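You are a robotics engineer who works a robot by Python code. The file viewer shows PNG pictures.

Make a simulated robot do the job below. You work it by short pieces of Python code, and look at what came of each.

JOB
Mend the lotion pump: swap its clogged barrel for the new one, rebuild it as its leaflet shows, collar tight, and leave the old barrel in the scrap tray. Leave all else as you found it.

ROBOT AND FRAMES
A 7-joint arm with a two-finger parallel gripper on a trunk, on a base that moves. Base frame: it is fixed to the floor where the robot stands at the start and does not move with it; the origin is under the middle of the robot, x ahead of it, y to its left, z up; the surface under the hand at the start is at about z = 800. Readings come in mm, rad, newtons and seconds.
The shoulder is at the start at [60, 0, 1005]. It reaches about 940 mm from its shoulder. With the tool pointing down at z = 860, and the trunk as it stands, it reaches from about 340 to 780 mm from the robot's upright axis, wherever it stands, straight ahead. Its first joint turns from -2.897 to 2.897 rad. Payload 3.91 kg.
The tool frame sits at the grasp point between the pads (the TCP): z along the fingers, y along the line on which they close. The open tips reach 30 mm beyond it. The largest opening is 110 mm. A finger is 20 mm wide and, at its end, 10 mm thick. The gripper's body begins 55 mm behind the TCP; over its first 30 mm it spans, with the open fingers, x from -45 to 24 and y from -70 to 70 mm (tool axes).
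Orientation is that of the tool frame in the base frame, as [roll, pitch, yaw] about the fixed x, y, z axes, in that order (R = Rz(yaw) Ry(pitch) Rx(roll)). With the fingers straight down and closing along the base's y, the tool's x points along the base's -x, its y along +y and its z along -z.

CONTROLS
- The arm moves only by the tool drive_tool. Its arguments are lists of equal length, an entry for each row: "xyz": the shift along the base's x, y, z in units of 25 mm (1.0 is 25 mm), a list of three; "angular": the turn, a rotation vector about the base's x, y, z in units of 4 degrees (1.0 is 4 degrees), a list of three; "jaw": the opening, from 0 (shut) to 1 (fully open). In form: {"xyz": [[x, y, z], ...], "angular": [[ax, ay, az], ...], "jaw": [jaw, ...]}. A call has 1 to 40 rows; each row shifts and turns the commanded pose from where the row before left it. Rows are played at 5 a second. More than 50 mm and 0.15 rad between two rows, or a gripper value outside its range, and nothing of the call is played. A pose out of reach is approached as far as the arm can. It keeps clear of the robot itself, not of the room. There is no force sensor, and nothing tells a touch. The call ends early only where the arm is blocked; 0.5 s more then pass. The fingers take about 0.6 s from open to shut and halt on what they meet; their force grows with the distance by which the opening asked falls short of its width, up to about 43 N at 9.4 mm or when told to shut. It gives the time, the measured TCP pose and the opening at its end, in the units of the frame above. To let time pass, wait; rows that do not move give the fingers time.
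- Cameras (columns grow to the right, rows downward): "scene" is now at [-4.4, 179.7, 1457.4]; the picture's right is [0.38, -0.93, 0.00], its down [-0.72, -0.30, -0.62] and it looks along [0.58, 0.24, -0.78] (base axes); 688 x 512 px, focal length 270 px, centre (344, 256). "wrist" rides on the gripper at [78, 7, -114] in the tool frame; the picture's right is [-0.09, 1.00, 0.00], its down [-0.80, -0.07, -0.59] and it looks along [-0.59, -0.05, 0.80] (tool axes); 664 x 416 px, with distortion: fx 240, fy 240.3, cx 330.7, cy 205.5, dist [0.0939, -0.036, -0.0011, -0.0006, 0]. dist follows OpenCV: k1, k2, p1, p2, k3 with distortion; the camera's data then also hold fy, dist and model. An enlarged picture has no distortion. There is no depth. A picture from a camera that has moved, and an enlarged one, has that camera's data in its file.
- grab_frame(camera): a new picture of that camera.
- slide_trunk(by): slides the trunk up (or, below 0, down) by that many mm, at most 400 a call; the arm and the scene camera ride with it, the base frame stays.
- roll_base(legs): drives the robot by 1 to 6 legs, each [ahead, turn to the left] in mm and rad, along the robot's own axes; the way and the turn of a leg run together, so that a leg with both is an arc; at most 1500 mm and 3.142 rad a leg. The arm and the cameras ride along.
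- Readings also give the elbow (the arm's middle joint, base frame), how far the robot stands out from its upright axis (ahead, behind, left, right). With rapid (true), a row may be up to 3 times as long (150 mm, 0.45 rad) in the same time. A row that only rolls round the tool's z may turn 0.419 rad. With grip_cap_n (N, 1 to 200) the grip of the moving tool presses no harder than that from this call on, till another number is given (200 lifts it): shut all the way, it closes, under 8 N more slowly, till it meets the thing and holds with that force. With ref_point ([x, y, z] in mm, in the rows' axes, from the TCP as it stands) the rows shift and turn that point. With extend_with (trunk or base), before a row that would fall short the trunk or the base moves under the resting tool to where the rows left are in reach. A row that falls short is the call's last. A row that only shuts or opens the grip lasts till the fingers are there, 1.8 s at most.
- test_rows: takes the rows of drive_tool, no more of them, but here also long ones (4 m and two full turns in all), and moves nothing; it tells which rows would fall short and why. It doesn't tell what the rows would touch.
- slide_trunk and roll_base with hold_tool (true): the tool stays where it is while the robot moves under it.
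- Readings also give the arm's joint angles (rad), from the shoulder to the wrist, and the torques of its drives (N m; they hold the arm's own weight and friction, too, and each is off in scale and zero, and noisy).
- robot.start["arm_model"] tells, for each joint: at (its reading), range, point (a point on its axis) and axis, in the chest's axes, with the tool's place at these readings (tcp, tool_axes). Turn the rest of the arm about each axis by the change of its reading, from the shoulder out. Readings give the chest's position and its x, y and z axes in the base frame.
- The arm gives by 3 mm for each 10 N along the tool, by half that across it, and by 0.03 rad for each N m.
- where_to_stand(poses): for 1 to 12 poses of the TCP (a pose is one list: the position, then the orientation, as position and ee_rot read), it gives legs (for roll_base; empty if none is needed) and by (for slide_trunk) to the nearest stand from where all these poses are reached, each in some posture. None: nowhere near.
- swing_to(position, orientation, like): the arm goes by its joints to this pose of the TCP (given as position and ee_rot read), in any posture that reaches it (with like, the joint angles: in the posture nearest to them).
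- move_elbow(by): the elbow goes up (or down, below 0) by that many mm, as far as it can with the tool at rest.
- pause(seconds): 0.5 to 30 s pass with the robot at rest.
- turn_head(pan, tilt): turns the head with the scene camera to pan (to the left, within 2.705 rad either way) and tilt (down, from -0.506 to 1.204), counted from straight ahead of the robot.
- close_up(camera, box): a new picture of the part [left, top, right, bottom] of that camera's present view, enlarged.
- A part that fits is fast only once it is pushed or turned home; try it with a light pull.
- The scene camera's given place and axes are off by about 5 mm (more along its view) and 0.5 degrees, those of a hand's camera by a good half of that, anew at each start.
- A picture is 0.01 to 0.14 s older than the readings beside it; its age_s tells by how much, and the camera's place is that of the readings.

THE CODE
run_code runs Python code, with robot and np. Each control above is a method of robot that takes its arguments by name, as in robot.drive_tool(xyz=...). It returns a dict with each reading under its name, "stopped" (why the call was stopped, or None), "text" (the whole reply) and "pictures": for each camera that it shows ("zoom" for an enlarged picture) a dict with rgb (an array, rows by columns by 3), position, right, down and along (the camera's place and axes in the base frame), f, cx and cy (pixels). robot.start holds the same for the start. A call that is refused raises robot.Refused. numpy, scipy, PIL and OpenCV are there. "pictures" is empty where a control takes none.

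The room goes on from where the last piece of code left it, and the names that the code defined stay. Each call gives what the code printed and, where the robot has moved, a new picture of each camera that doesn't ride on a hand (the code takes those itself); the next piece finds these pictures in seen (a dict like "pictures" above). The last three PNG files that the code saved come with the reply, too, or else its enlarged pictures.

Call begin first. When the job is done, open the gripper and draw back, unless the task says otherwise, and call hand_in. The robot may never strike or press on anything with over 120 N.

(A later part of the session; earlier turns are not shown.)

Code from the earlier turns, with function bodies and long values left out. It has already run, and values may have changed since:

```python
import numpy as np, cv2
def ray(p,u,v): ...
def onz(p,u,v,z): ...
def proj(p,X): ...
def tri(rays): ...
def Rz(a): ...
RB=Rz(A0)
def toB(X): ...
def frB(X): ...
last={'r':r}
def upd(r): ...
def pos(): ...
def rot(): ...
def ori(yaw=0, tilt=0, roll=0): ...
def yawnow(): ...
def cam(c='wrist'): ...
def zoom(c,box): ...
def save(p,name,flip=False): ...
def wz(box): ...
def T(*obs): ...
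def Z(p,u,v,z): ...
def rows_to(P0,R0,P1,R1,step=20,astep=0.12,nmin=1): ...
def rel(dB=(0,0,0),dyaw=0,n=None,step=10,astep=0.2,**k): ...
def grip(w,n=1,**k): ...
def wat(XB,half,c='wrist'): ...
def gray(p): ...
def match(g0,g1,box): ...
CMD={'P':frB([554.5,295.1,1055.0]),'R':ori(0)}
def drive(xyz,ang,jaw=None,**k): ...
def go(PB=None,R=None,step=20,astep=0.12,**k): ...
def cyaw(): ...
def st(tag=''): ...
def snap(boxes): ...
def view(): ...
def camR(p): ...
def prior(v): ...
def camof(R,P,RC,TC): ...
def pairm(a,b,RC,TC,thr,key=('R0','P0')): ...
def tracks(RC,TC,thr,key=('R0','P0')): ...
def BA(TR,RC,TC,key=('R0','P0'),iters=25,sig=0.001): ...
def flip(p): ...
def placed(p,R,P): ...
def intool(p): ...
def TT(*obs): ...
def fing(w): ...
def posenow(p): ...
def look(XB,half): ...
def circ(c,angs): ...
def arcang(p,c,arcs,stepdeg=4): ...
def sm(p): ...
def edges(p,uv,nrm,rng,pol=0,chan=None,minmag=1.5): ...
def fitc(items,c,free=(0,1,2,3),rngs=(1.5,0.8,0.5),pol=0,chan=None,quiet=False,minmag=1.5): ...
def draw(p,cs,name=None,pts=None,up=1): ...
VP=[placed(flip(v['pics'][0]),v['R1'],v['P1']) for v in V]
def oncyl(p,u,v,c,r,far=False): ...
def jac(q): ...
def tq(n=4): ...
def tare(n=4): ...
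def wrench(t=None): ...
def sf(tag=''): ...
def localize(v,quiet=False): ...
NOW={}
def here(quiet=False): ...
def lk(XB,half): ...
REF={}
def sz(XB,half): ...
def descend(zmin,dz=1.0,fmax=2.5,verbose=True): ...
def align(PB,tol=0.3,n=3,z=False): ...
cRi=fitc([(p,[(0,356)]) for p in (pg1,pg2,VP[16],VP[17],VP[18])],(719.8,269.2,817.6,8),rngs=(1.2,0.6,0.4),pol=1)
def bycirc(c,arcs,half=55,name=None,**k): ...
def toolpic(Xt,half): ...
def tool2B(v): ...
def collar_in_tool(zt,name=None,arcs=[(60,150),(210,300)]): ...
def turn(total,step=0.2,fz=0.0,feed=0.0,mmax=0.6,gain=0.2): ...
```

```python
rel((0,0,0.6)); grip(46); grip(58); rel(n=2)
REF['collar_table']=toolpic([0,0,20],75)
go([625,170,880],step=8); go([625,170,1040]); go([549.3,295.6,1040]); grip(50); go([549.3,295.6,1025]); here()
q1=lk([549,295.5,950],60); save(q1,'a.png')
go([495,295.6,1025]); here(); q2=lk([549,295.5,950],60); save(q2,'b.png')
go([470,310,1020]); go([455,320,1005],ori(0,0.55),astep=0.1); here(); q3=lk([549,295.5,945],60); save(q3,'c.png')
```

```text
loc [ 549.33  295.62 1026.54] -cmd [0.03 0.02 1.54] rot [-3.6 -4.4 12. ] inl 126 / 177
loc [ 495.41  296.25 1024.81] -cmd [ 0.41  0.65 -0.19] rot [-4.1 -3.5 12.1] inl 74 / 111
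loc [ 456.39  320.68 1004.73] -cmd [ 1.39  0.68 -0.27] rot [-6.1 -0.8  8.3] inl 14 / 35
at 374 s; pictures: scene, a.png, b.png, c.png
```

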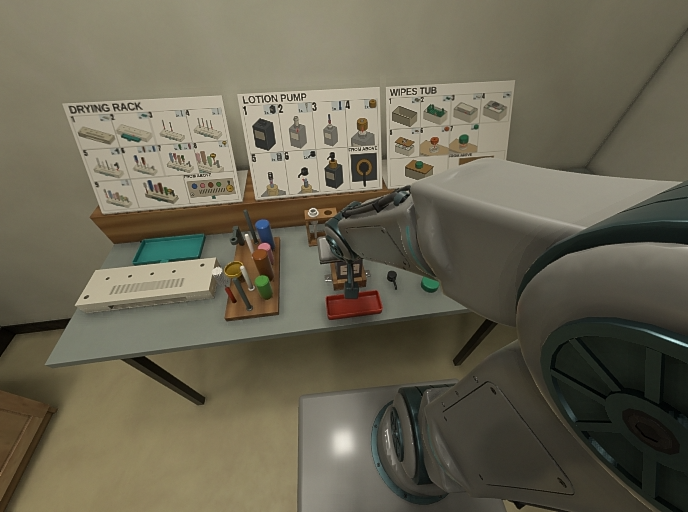

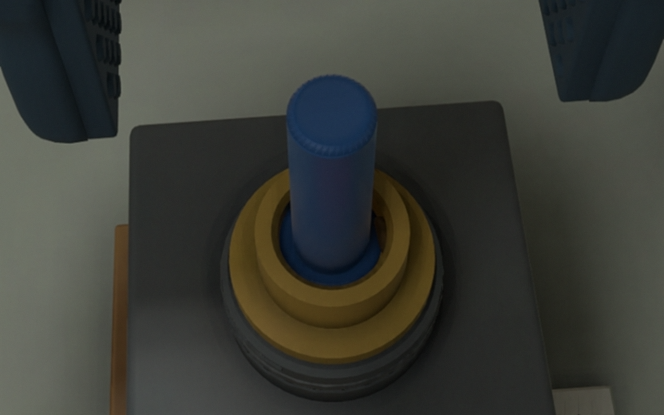

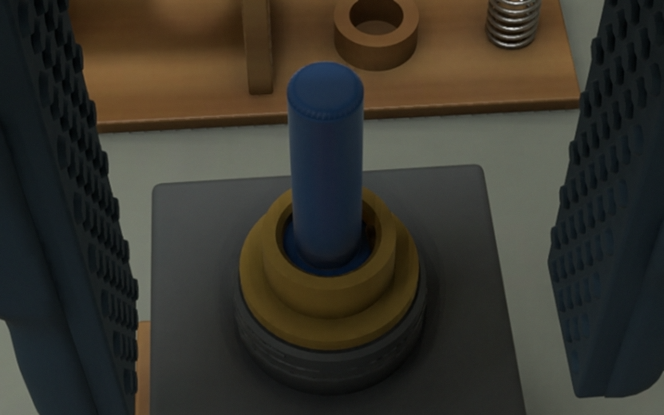

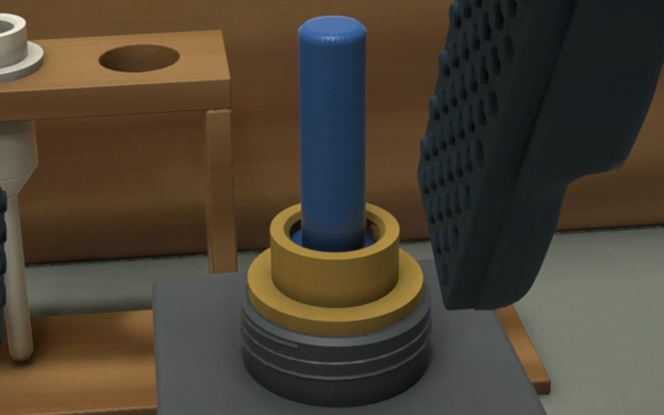

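```python
Q=(q1,q2,q3)
print(TT((q1,332,115),(q2,326,89),(q3,333,27)))
cS=fitc([(p,[(90,270)]) for p in Q],(549.6,295.8,980,5.9),rngs=(1.2,0.6,0.4),chan=(1,0,-1))
cBi=fitc([(p,[(-100,100)]) for p in Q],(549.5,295.6,941,9),rngs=(2,1,0.5),chan=(1,0.5,-1))
cBo=fitc([(q3,[(-80,80),(110,140),(220,250)]),(q2,[(-60,60)])],(*cBi[:3],12),free=(3,),rngs=(1,0.5))
cFl=fitc([(p,[(80,130),(230,280)]) for p in Q],(549.5,295.6,931,17),rngs=(2,1,0.5),chan=(-1,0,1))
print('flange bottom',oncyl(q3,338,336,cFl,cFl[3]),'neck bottom',oncyl(q3,338,406,cFl,18.3), 'flange top',oncyl(q3,338,322,cFl,cFl[3]))
draw(q3,[cS,cBi,cBo,cFl],'a.png'); draw(q1,[cS,cBi,cBo,cFl],'b.png')
go([470,310,1030],ori(0),astep=0.1); go([549.5,295.7,1030])
```

```text
(array([548.77, 295.56, 980.91]), array([0.07, 0.15, 0.21]))
circle [548.81 295.8  980.94   5.82] n 136 mad 0.07
circle [549.15 296.01 941.01   8.9 ] n 146 mad 0.09
circle [549.15 296.01 941.01  11.69] n 68 mad 0.16
circle [549.29 295.51 931.1   16.57] n 78 mad 0.08
flange bottom [532.8  297.12 928.04] neck bottom [531.09 297.44 914.34] flange top [532.8  297.1  930.94]
at 377 s; pictures: scene, a.png, b.png
```

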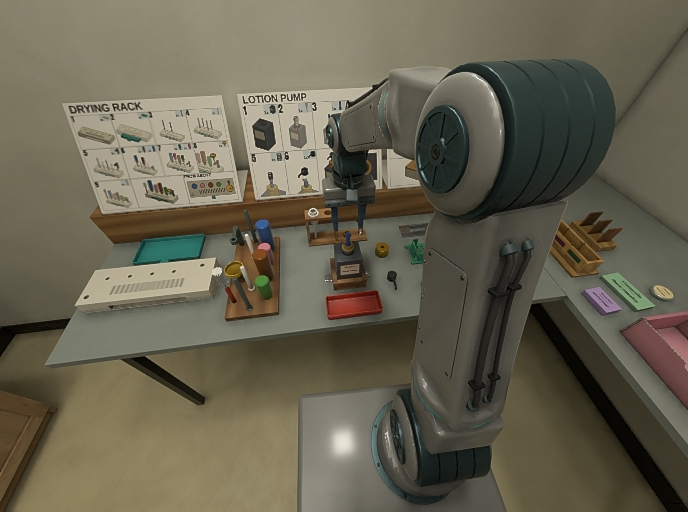

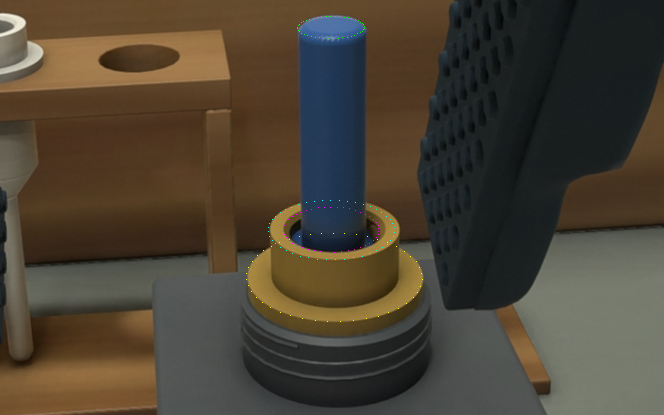

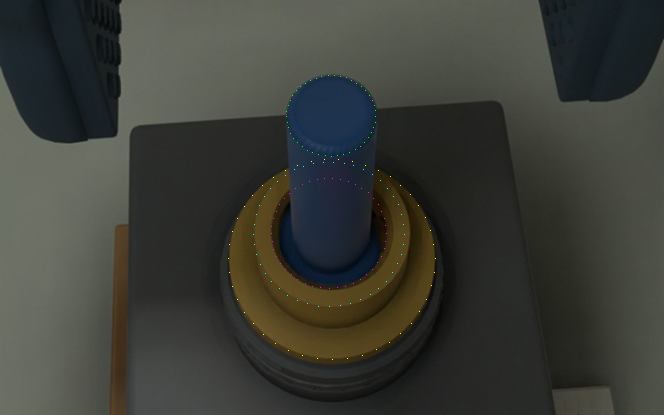

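```python
grip(30); go([549,295.7,991],step=8); align([548.9,295.8,991]); tare()
grip(17); grip(0,grip_cap_n=25); rel(n=3); sf('shut'); here()
save(lk([549,295.5,955],60),'a.png')
for i in range(6):
    rel((0,0,2.5)); rel(); sf()
    if wrench()[2]>8: break
here(); save(lk([549,295.5,955],60),'b.png'); save(sz([549,295.5,950],40),'c.png')
```

```text
loc [549.76 296.31 992.01] -cmd [0.76 0.61 1.01] rot [-1.   0.1  4.7] inl 78 / 125
loc [548.92 296.94 991.86] -cmd [0.78 1.75 0.86] rot [-2.1  0.2  4.3] inl 77 / 129
loc [548.55 294.87 991.77] -cmd [0.43 0.82 0.77] rot [-1.8 -0.   4.8] inl 70 / 122
loc [549.72 295.79 991.84] -cmd [1.25 0.8  0.84] rot [-1.2 -0.2  4.8] inl 67 / 126
shut cmd [548.47 294.98 991.  ] yaw 0.00 err [0.8 0.1 0.5] rerr [-3  1  5] w 10.6 F [ 0.2 -0.2 -0. ] M [0.08 0.02 0.02] 
loc [549.59 295.94 991.69] -cmd [1.12 0.96 0.69] rot [-1.5 -0.2  4.7] inl 83 / 138
 cmd [548.47 294.98 993.5 ] yaw 0.00 err [ 1.   0.1 -0.1] rerr [-3  1  5] w 10.6 F [0.7 0.2 0.5] M [-0.09  0.12 -0.01] 
 cmd [548.47 294.98 996.  ] yaw 0.00 err [1.1 0.6 1.1] rerr [-3  1  5] w 10.6 F [ 1.1  0.1 -0. ] M [-0.04  0.22  0.01] 
 cmd [548.47 294.98 998.5 ] yaw 0.00 err [-0.   1.6  0.8] rerr [-3  1  5] w 10.6 F [ 1.8  0.3 -0. ] M [-0.05  0.39  0.03] 
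 cmd [ 548.47  294.98 1001.  ] yaw 0.00 err [-0.4  0.4 -0. ] rerr [-3  1  5] w 10.6 F [1.6 0.2 0.1] M [-0.05  0.33 -0.  ] 
 cmd [ 548.47  294.98 1003.5 ] yaw 0.00 err [-0.6  0.2 -0.3] rerr [-3  1  5] w 10.6 F [ 1.1  0.  -0.2] M [-0.03  0.2   0.02] 
 cmd [ 548.47  294.98 1006.  ] yaw 0.00 err [ 0.  -0.1  0.4] rerr [-3  1  5] w 10.6 F [ 1.7  0.2 -0.3] M [-0.03  0.34  0.01] 
loc [ 548.85  295.07 1005.98] -cmd [ 0.38  0.09 -0.02] rot [-2.   0.2  4.4] inl 105 / 172
at 392 s; pictures: scene, a.png, b.png, c.png
```

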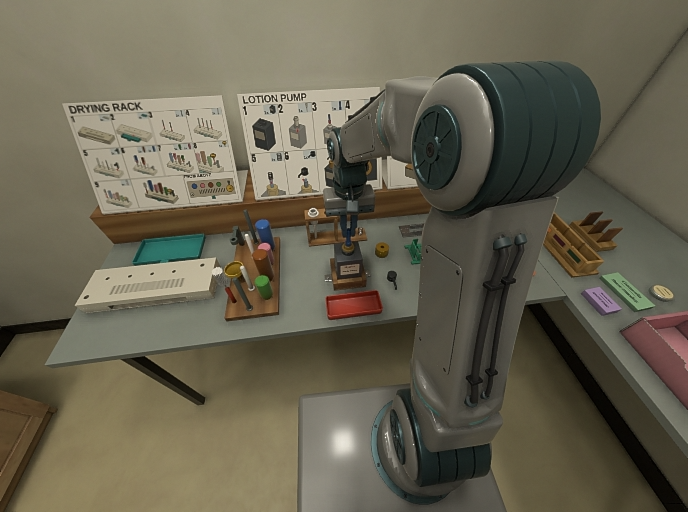

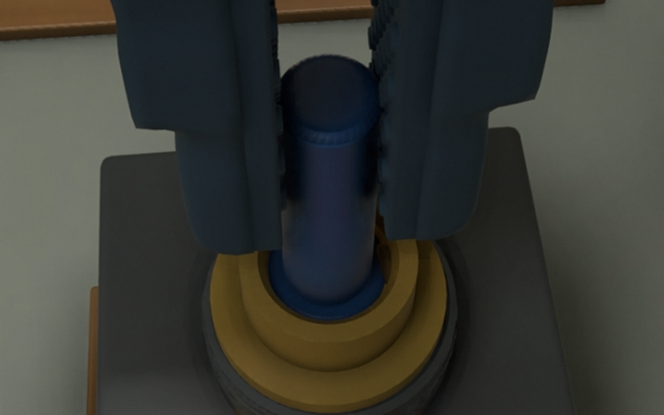

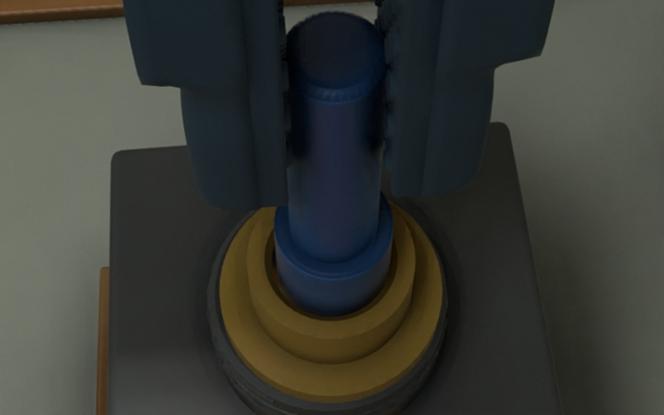

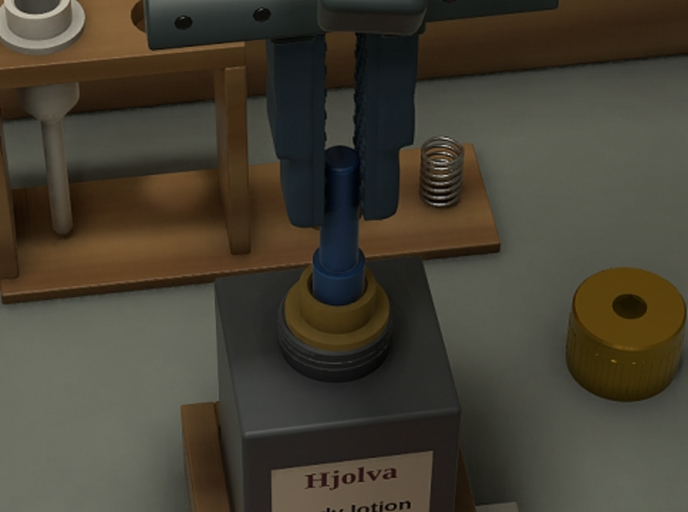

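```python
rel((0,0,45),step=5); here()
pt=toolpic([0,0,45],56); save(pt,'a.png'); REF['piston_held']=pt
s_=sz([549,295.5,1000],45); save(s_,'b.png'); R_,P_=NOW['R'],NOW['P']
```

```text
loc [ 549.69  295.75 1051.86] -cmd [1.22 0.76 0.86] rot [-1.5  0.4  4.7] inl 163 / 224
at 395 s; pictures: scene, a.png, b.png
```

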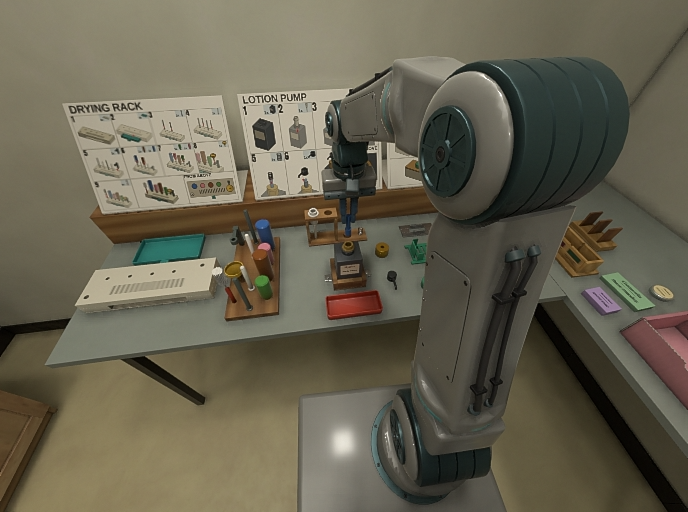

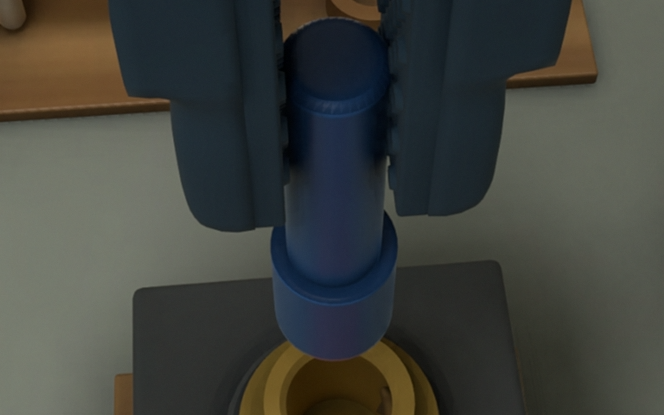

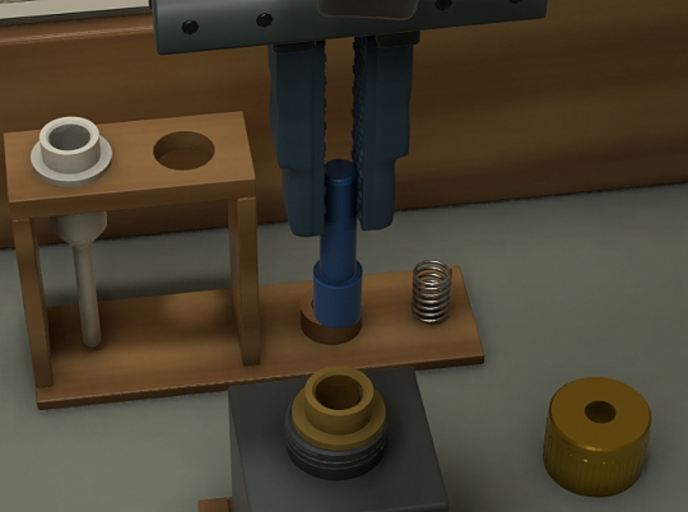

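```python
def side(zt,half=30,names=('a.png','b.png')):
    out=[]
    y0=cyaw()
    for yaw,nm in zip((np.pi/2,-np.pi/2),names):
        rel(dyaw=yaw-cyaw(),astep=0.2); rel(n=2)
        s=sz(toB(CMD['P'])-[0,0,zt],half); s['TP']=toB(pos()); s['TR']=RB.T@rot(); out.append(s); save(s,nm)
    rel(dyaw=y0-cyaw(),astep=0.2)
    return out
top=fitc([(pt,[(140,220)])],(0.5,0,10.8,5.85),free=(0,1),rngs=(1.2,0.6,0.4))
sh=fitc([(pt,[(-100,100)])],(0.5,0,54,8),free=(0,1,2),rngs=(1.5,0.8,0.4))
bt=fitc([(pt,[(-70,70)])],(sh[0],sh[1],74,8),free=(1,2),rngs=(2,0.8,0.4),chan=(1,0,-1))
draw(pt,[top,sh,bt],'c.png')
SD=side(45,34)
```

```text
circle [ 1.22 -0.14 10.8   5.85] n 21 mad 0.03
circle [ 1.41  0.02 51.85  8.  ] n 51 mad 0.03
circle [ 1.41  0.05 70.24  8.  ] n 36 mad 0.04
at 404 s; pictures: scene, c.png, a.png, b.png
```

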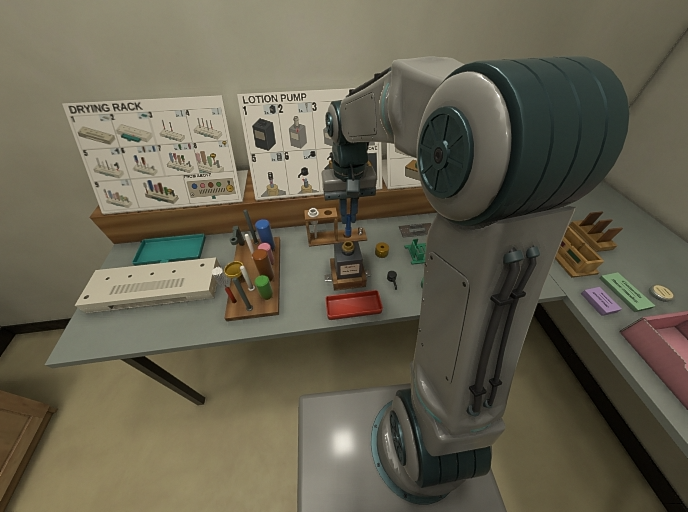

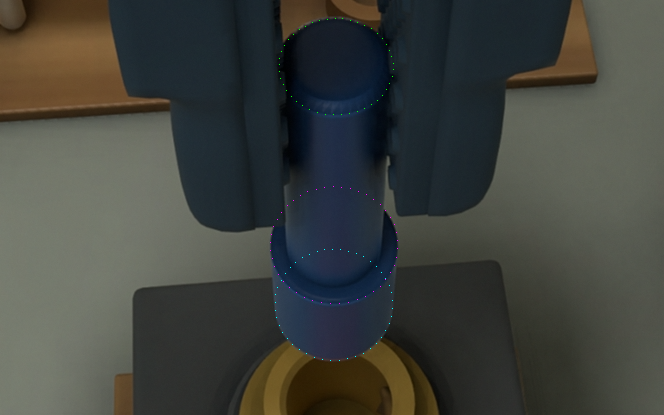

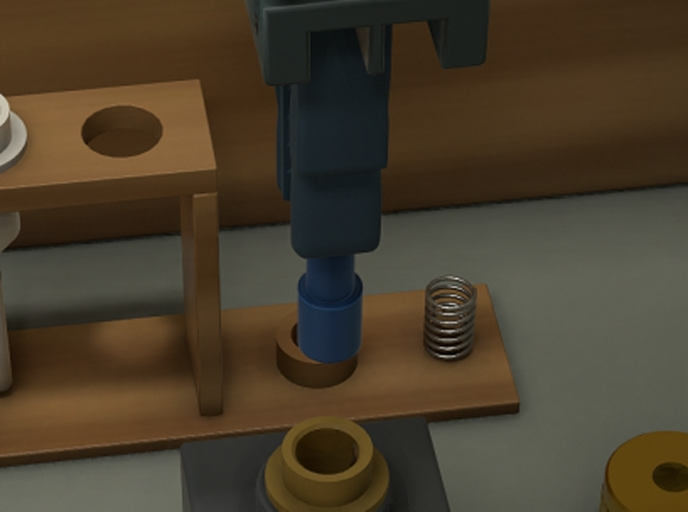

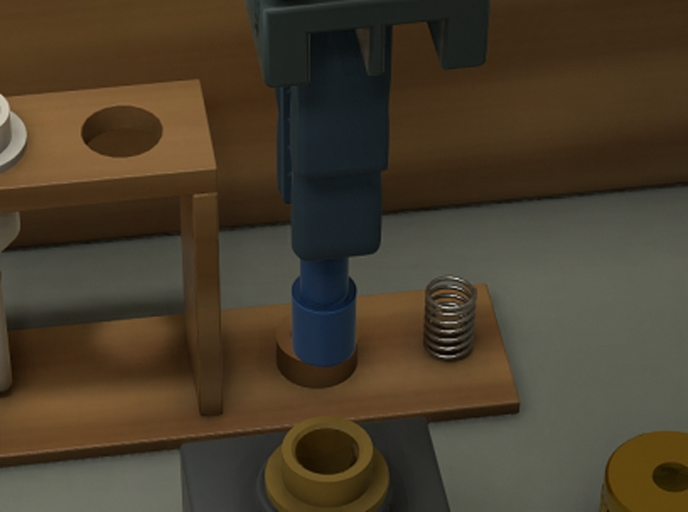

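```python
go([720,269.0,1051],ori(0)); go([720,269.0,940],step=12); here()
go([720,269.0,905],step=8); 
P=bycirc(cRi,[(-100,100)],56,'a.png',pol=1)
save(flip(cam()),'w.png')
```

```text
loc [721.05 269.07 940.25] -cmd [1.05 0.07 0.25] rot [-2.6 -3.8  5.2] inl 25 / 62
tool at [720.45 268.45 906.31] -cmd [ 0.45 -0.55  1.31]
at 411 s; pictures: scene, a.png, w.png
```

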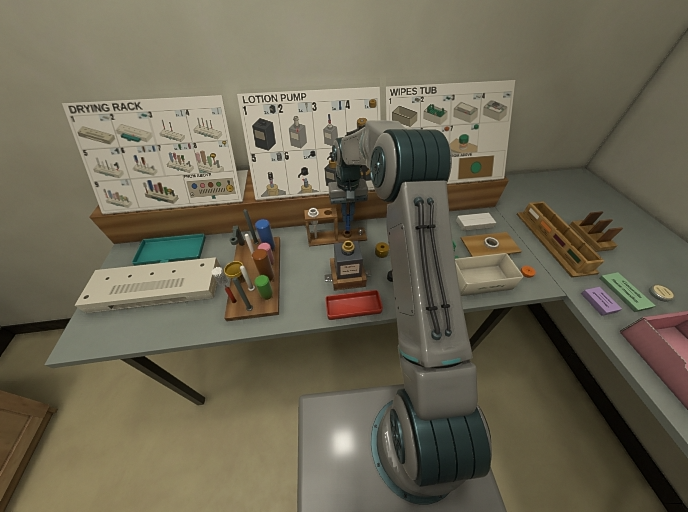

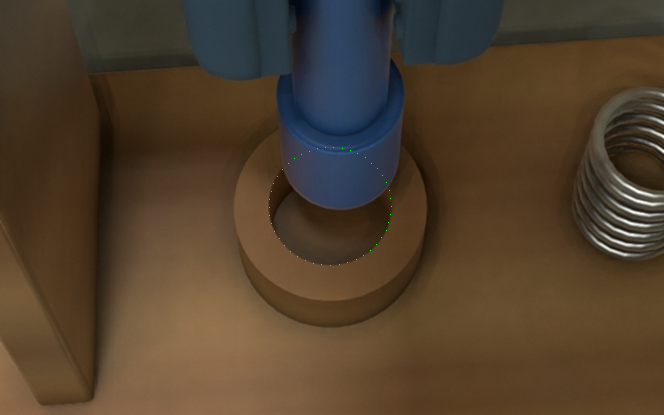

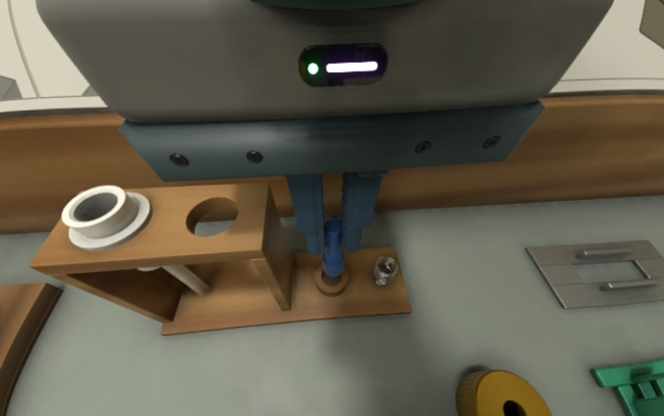

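```python
def servo(tip,c,arcs,half=56,tol=0.35,n=4,name='a.png',gain=0.7,**k):
    for i in range(n+1):
        P=bycirc(c,arcs,half,name,**k); X=P+NOW['R']@np.array(tip,float); d=np.r_[c[0]-X[0],c[1]-X[1],0]
        print('  tip',X,'off',-d[:2])
        if np.abs(d).max()<tol or i==n: break
        rel(d*gain)
    return d
rel((-0.4,1.0,-11),step=5)
PT=(0.9,0,71.5)
servo(PT,cRi,[(-75,75)],pol=1); tare()
print(descend(874,dz=1.5,fmax=2.2))
save(look([719,269.6,830],56),'b.png')
```

```text
tool at [721.41 269.53 893.86] -cmd [ 1.81 -0.47 -0.14]
  tip [720.76 269.26 822.36] off [ 1.75 -0.37]
tool at [720.29 269.74 894.26] -cmd [ 1.91 -0.52  0.26]
  tip [719.65 269.5  822.76] off [ 0.63 -0.13]
tool at [719.4  269.96 894.1 ] -cmd [ 1.47 -0.39  0.1 ]
  tip [718.73 269.73 822.6 ] off [-0.28  0.1 ]
 cmd [717.93 270.35 892.5 ] yaw 0.00 err [ 2.8  1.4 -0.3] rerr [-4 -4  6] w 10.6 F [0.2 0.2 0.1] M [-0.01  0.06  0.01] 
 cmd [717.93 270.35 891.  ] yaw 0.00 err [1.2 0.2 0.9] rerr [-4 -4  6] w 10.6 F [-0.8 -0.   0.1] M [ 0.  -0.2  0. ] 
 cmd [717.93 270.35 889.5 ] yaw 0.00 err [ 1.1 -0.6  1.3] rerr [-4 -4  6] w 10.6 F [-1.   0.2  0.1] M [-0.03 -0.25  0.  ] 
 cmd [717.93 270.35 888.  ] yaw 0.00 err [ 1.7  0.6 -0.3] rerr [-4 -4  6] w 10.6 F [-0.9 -0.1  0.4] M [ 0.04 -0.18  0.02] 
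 cmd [717.93 270.35 886.5 ] yaw 0.00 err [2.9 0.7 0.9] rerr [-4 -4  6] w 10.6 F [-0.9  0.2  0.4] M [-0.05 -0.17 -0.01] 
 cmd [717.93 270.35 885.  ] yaw 0.00 err [ 2.1  0.6 -0.6] rerr [-4 -4  6] w 10.6 F [-0.7 -0.2  0.4] M [ 0.03 -0.11  0.  ] 
 cmd [717.93 270.35 883.5 ] yaw 0.00 err [2.3 1.1 0.1] rerr [-4 -4  6] w 10.6 F [-1.5 -0.2  0.3] M [ 0.04 -0.31  0.  ] 
 cmd [717.93 270.35 882.  ] yaw 0.00 err [ 2.   0.7 -0.3] rerr [-4 -4  6] w 10.6 F [-0.3 -0.1  0.6] M [ 0.02 -0.04  0.01] 
 cmd [717.93 270.35 880.5 ] yaw 0.00 err [ 1.4 -1.5 -0.9] rerr [-4 -4  6] w 10.6 F [-1.4  0.1  0.9] M [-0.05 -0.25  0.  ] 
 cmd [717.93 270.35 879.  ] yaw 0.00 err [ 1.5 -1.5  0.1] rerr [-4 -4  6] w 10.6 F [-1.8  0.1 -0.6] M [ 0.   -0.33  0.  ] 
 cmd [717.93 270.35 877.5 ] yaw 0.00 err [ 1.5 -1.5  1.5] rerr [-4 -4  6] w 10.6 F [ 2.2  0.4 -4.2] M [-0.11  0.47 -0.02] 
touch
at 424 s; pictures: scene, a.png, b.png
```

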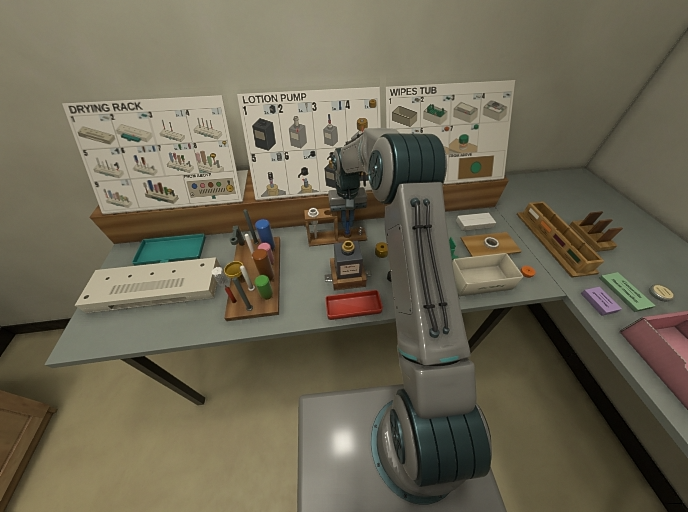

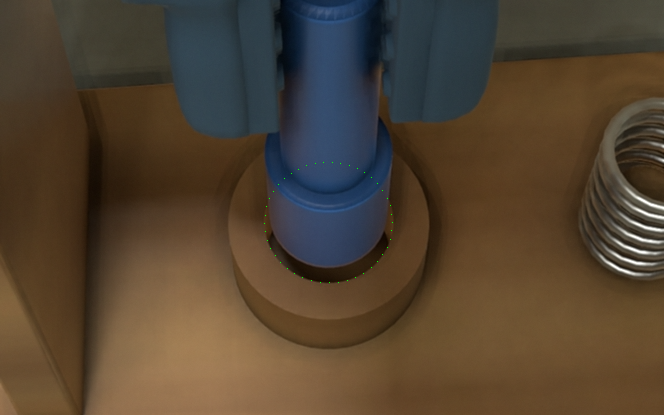

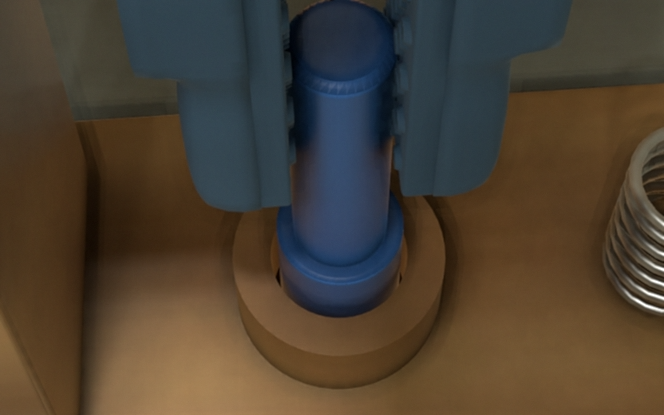

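```python
rel((0,0,1.2)); grip(16); grip(22); rel(n=2)
REF['piston_sock']=look([719,269.6,835],56); save(REF['piston_sock'],'a.png')
rel((0,0,40),step=6); go([718,269,1030]); go([549.3,295.6,1010]); grip(42); here()
b1=lk([549,295.5,935],56); save(b1,'b.png')
go([470,295,1000]); here(); t1=lk([440,295,810],130); save(t1,'c.png')
```

```text
loc [ 550.71  295.41 1010.57] -cmd [ 1.41 -0.19  0.57] rot [-3.2 -3.7  5.8] inl 111 / 169
loc [470.23 295.01 999.76] -cmd [ 0.23  0.01 -0.24] rot [-2.6 -4.4  5.5] inl 29 / 42
at 435 s; pictures: scene, a.png, b.png, c.png
```

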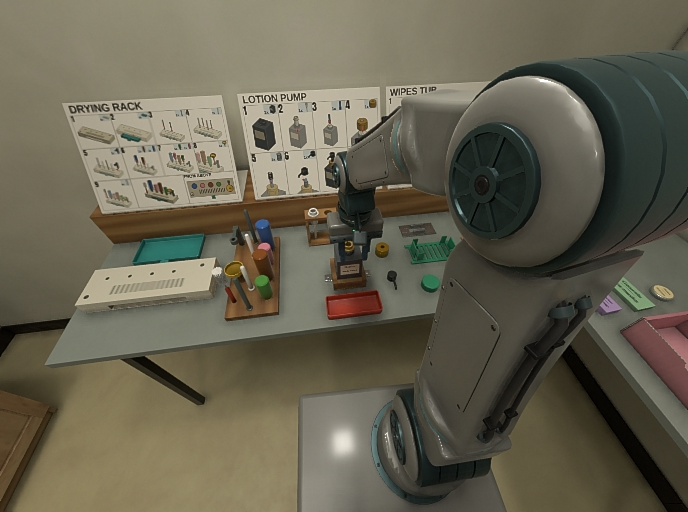

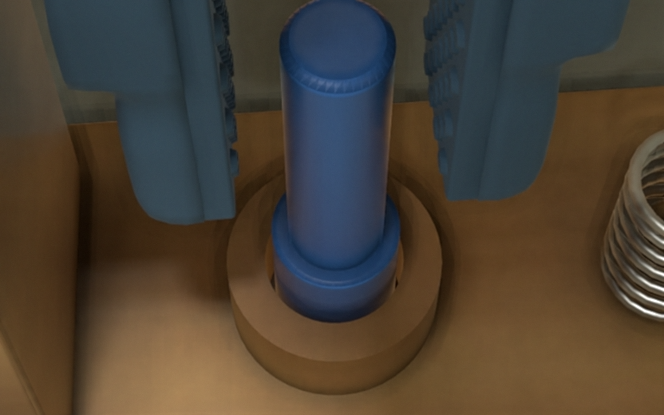

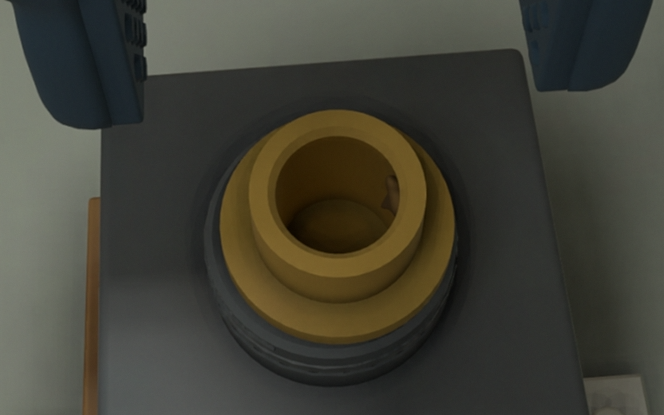

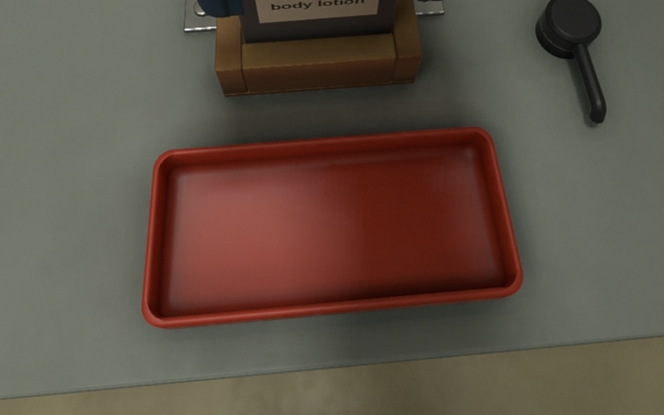

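```python
for a,b in [((157,156),(163,275)),((486,131),(395,256)),((518,291),(407,374)),((147,320),(151,397))]:
    print(TT((t1,*a),(VP[21],*b)))
print('inner',[onz(t1,u,v,817) for u,v in [(160,240),(497,210),(330,143),(330,303)]])
cFl2=fitc([(b1,[(70,125),(235,290)])],cFl,free=(0,1),chan=(-1,0,1)); cBi2=fitc([(b1,[(0,356)])],cBi,free=(0,1,3),pol=1)
def testpath(poses):
    P,R=CMD['P'],CMD['R']; X=[];A=[]
    for PB,R1 in poses:
        x,a=rows_to(P,R,frB(PB),R1,150,0.45); X+=x;A+=a; P,R=frB(PB),R1
    print(len(X),robot.test_rows(xyz=X,angular=A,jaw=[0.3]*len(X))['text'])
testpath([((535,295.7,1000),ori(0,0.78)),((535,295.7,960),ori(0,0.78)),((535,295.7,1100),ori(0,0.78)),((480,260,1100),ori(0,0)),((450,240,1050),ori(-np.pi/2,0)),((441,232,950),ori(-np.pi/2,-0.68)),((441,232,835),ori(-np.pi/2,-0.68))])
```

```text
(array([471.71, 371.46, 812.97]), array([0.46, 0.46]))
(array([469.18, 221.43, 817.83]), array([0.5, 0.5]))
(array([407.18, 224.59, 822.14]), array([0.11, 0.11]))
(array([409.62, 370.32, 814.25]), array([0.26, 0.26]))
inner [array([437.1, 367. , 817. ]), array([437.  , 224.42, 817.  ]), array([470.26, 293.27, 817.  ]), array([409.42, 298.35, 817.  ])]
circle [549.02 294.77 931.1   16.57] n 28 mad 0.02
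circle [548.7  294.81 941.01   8.44] n 90 mad 0.01
13 every row is in reach
at 435 s; pictures: scene
```

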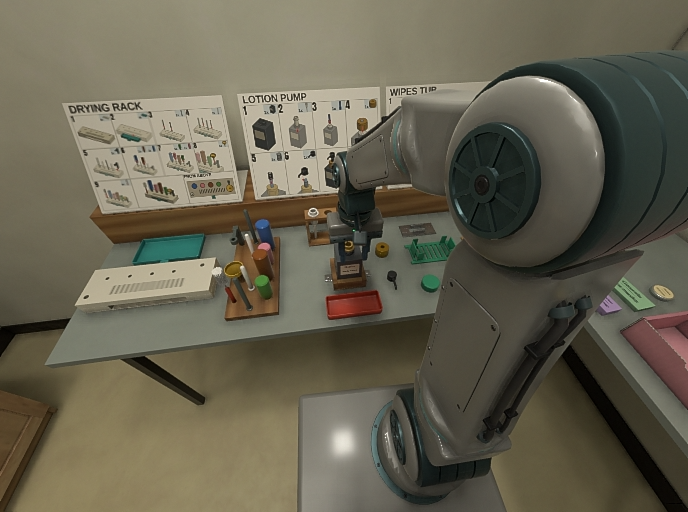

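```python
go([520,295,1010],ori(0,0.78),astep=0.1,step=10); go([535.3,295,985],step=8); go([535.3,295,968],step=5); here()
print(last['r']['text'])
p=lk([549,295,938],60); f=fitc([(p,[(-70,70)])],cFl2,free=(1,2),rngs=(1.5,0.7,0.4)); draw(p,[f,cBi2],'a.png')
save(flip(cam()),'w.png')
```

```text
loc [535.92 295.21 968.82] -cmd [0.62 0.21 0.82] rot [-7.9 -0.1  5.1] inl 6 / 24
clock: 440.9
position: [411.4, 452.4, 968.2]
ee_rot: [-3.131, 0.78, -2.798]
grip_width: 41.5
joint angles: [1.698, -0.208, 1.864, 2.47, -0.316, -0.171, 0.529]
joint torques: [-0.17, 5.06, -1.58, -4.52, -0.01, -0.59, 0.03]
elbow: [42.9, 352.5, 1377.7]
joints allow a turn about the tool's z of: [3.316, -4.887]
trunk travel left (down, up): [-450.0, 160.0]
robot x, y, heading: [-31.3, 242.3, 0.281]
stands out: [518.0, 250.0, 258.0, 258.0]
chest position: [-34.8, 241.4, 1005.3]
chest axes: [[0.961, 0.2767, 0.0], [-0.2767, 0.961, -0.0001], [0.0, 0.0001, 1.0]]
head pan, tilt: [-0.098, 0.852]
circle [549.02 294.96 930.48  16.57] n 32 mad 0.02
at 441 s; pictures: scene, a.png, w.png
```

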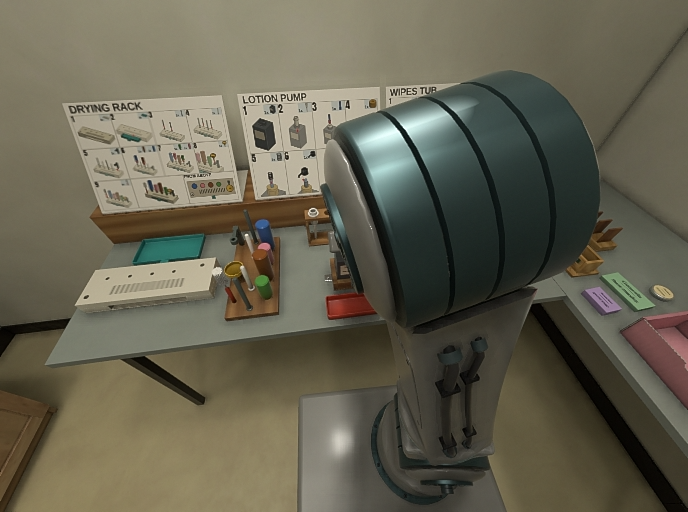

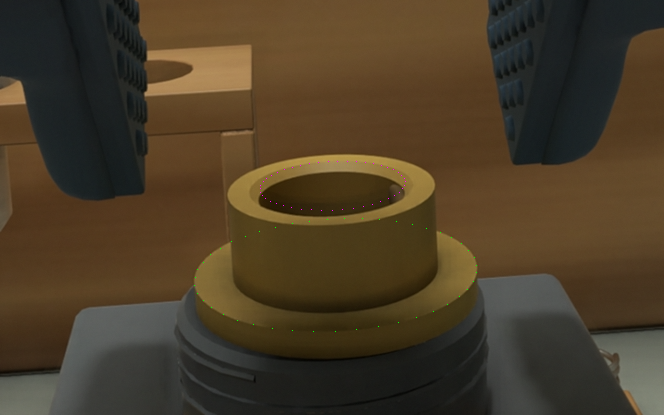

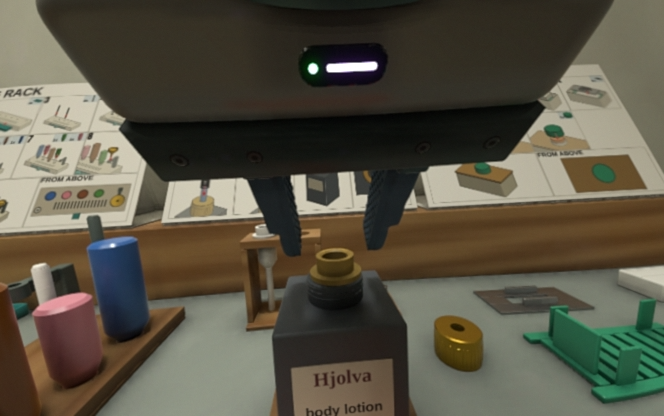

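```python
rel((0,-0.2,-8.6),step=3); here(); tare()
p=lk([549,295,936],60); f=fitc([(p,[(-70,70)])],cFl2,free=(1,2),rngs=(1.5,0.7,0.4)); draw(p,[f],'a.png')
print('corner',NOW['P']+NOW['R']@[10,0,29.5])
grip(29); grip(0,grip_cap_n=35); rel(n=3); sf('shut')
save(lk([549,295,936],60),'b.png')
for i in range(5):
    rel((0,0,1.5)); rel(); sf()
    if wrench()[2]>10: break
save(look([549,295,936],60),'c.png')
```

```text
loc [535.97 294.3  960.13] -cmd [ 0.67 -0.5   0.73] rot [-8.1 -0.3  6.2] inl 3 / 20
circle [549.02 294.81 930.27  16.57] n 30 mad 0.01
corner [549.61 294.16 932.13]
shut cmd [535.3 294.8 959.4] yaw 0.00 err [ 0.5 -0.2  1.3] rerr [-5  0  7] w 22.9 F [ 0.2 -2.6 -1.2] M [0.13 0.07 0.15] 
 cmd [535.3 294.8 960.9] yaw 0.00 err [ 1.9 -0.7  1.5] rerr [-8  0  7] w 22.9 F [ 4.9 -1.1 -4.9] M [0.44 0.16 0.38] 
 cmd [535.3 294.8 962.4] yaw 0.00 err [ 1.  -0.2  1.1] rerr [-8  0  7] w 22.9 F [ 2.8  0.1 -2.3] M [-0.05  0.03 -0.05] 
 cmd [535.3 294.8 963.9] yaw 0.00 err [ 1.   0.9 -0.1] rerr [-8  0  7] w 22.9 F [ 2.6 -0.  -2. ] M [0.14 0.15 0.1 ] 
 cmd [535.3 294.8 965.4] yaw 0.00 err [1.1 0.8 2.4] rerr [-8  0  6] w 22.9 F [ 4.5 -0.4 -4.7] M [ 0.15 -0.05  0.13] 
 cmd [535.3 294.8 966.9] yaw 0.00 err [ 1.8 -0.1  0.7] rerr [-8  0  6] w 22.9 F [ 5.   0.3 -5.5] M [ 0.1  -0.06  0.05]
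at 450 s; pictures: scene, a.png, b.png, c.png
```

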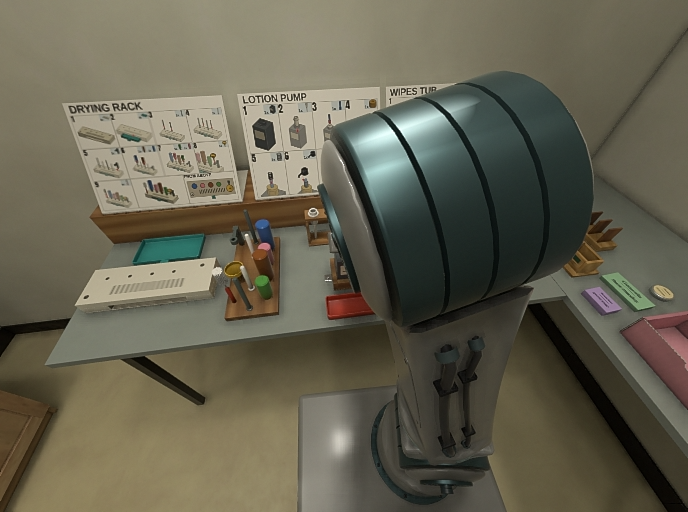

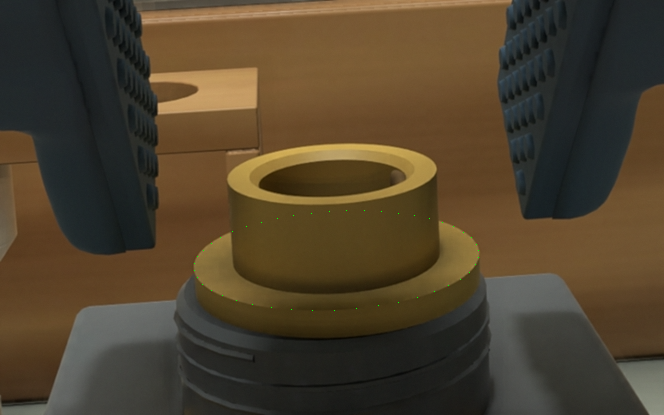

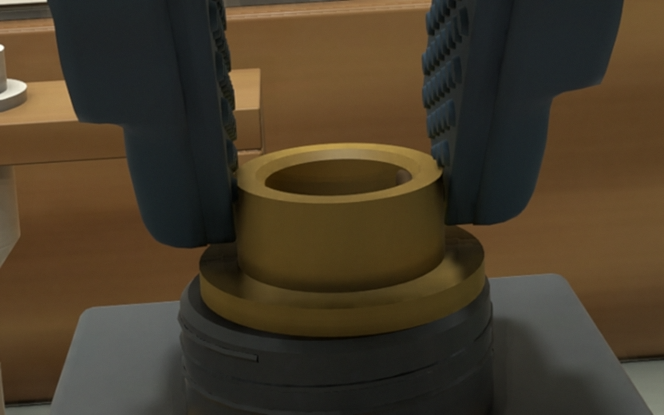

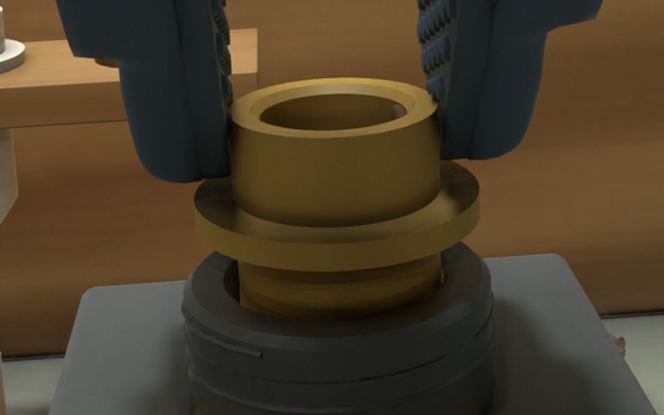

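```python
rel((0,0,40),step=4); sf(); save(look([549,295,950],90),'a.png')
rel((0,0,45),step=5); sf(); save(look([549,295,975],120),'b.png')
rel((0,0,45),step=5); sf(); ob1=look([549,295,1000],150); save(ob1,'c.png'); print(last['r']['joint angles'])
```

```text
cmd [ 535.3  294.8 1006.9] yaw 0.00 err [ 1.4 -0.4  1.1] rerr [-8  0  6] w 22.9 F [-2.2 11.  -1.5] M [-4.71 -2.73 -4.48] 
 cmd [ 535.3  294.8 1051.9] yaw 0.00 err [0.6 0.1 1.2] rerr [-8  0  7] w 22.9 F [-29.6   1.4  23.4] M [-1.19 -1.52 -1.21] 
 cmd [ 535.3  294.8 1096.9] yaw 0.00 err [ 0.8 -2.2  1. ] rerr [-8  0  5] w 22.9 F [-26.   -0.2  17.7] M [-0.47 -1.51 -0.52] 
[0.328, -0.208, 0.501, 2.271, -0.044, 0.279, 0.182]
at 457 s; pictures: scene, a.png, b.png, c.png
```

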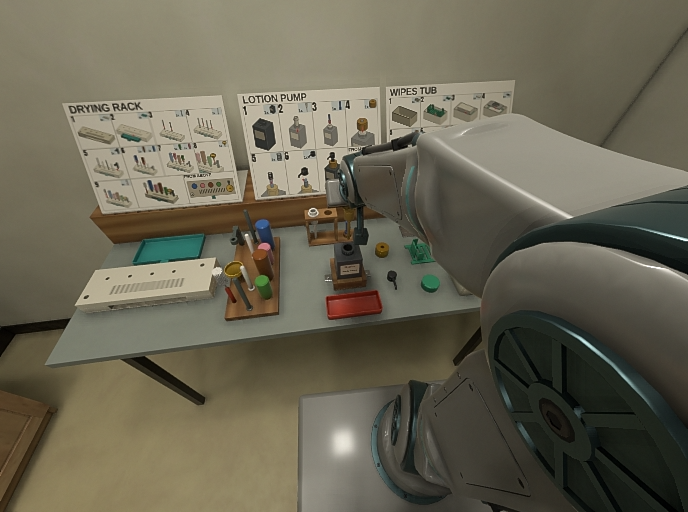

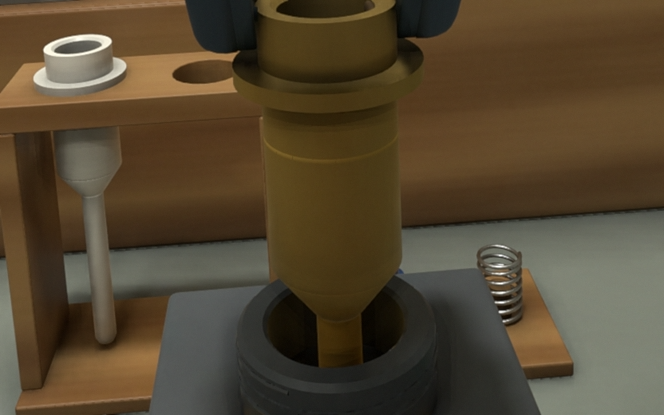

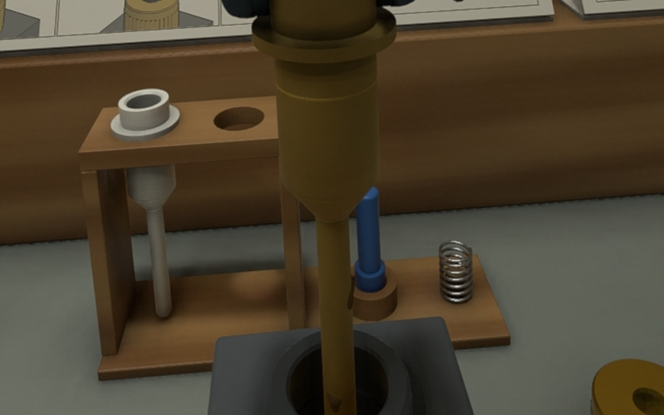

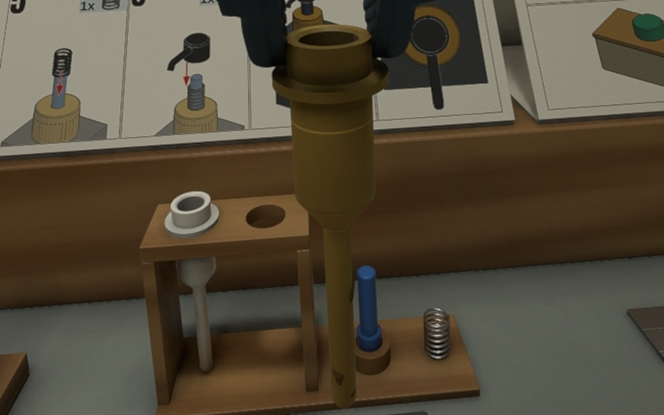

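```python
Rg=RB.T@ori(0,0.78); FLt=Rg.T@np.array([13.0,0.2,-29.6]); Ab=Rg.T@np.array([0,0,-1.])
t=intool(ob1); o,d=ray(t,344,407)
X,e=tri([(o,d),(FLt,Ab)]); print('flange',FLt,'axis',Ab,'tip',X,'len',(X-FLt)@Ab,e)
go([470,285,1100],step=12)
for s in np.linspace(0,1,9)[1:]:
    go(np.array([470,285,1100])*(1-s)+np.array([440,232,980])*s,ori(-np.pi/2*s,0.78-1.46*s),astep=0.09)
    if last['r']['stopped']: break
st(); print(last['r']['joint angles'],last['r']['elbow'])
save(flip(cam()),'w.png')
```

```text
flange [11.58  0.2  30.19] axis [0.7  0.   0.71] tip [ 90.13   1.09 109.63] len 111.72180397046003 [0.8855169514251428, 0.885516951425144]
 cmd [440. 232. 980.] yaw -1.571 err [ 0.48 -0.93  0.7 ] rerr(mrad) [-4 -4  8] w 22.9 tq [0.44, -10.87, 0.77, -4.5, 0.48, 0.54, -0.02] 
[0.796, 0.183, 0.506, 2.244, 0.627, 1.082, 0.827] [119.5, 223.0, 1373.2]
at 467 s; pictures: scene, w.png
```

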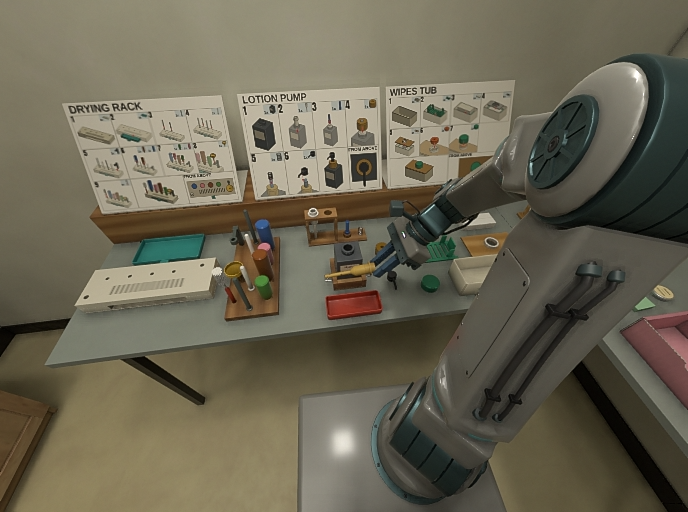

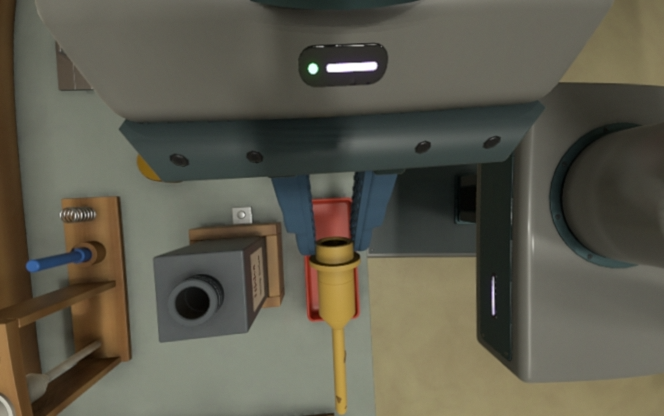

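```python
Rp=ori(-np.pi/2,-0.652); Rb=RB.T@Rp
TP=np.array([439.8,251.0,823])-Rb@FLt; print(TP,'tip',TP+Rb@(FLt+112*Ab))
go(TP+[0,0,60],Rp,step=12); go(TP+[0,0,20],step=8); R,P=here()
print('flange',P+R@FLt,'tip',P+R@(FLt+112*Ab))
p=look([440,295,830],150); draw(p,[],'a.png',pts=[P+R@FLt,P+R@(FLt+112*Ab),[409.4,224.4,817],[470.3,224.4,817],[409.4,367,817],[470.3,367,817]])
save(sz([440,280,830],50),'b.png')
```

```text
[439.6  223.48 839.97] tip [439.8  361.92 807.5 ]
loc [439.8  222.74 860.55] -cmd [ 0.2  -0.74  0.58] rot [ 0.5 -0.7  8.9] inl 2 / 4
flange [439.77 250.26 843.59] tip [438.79 361.19 828.15]
at 471 s; pictures: scene, a.png, b.png
```

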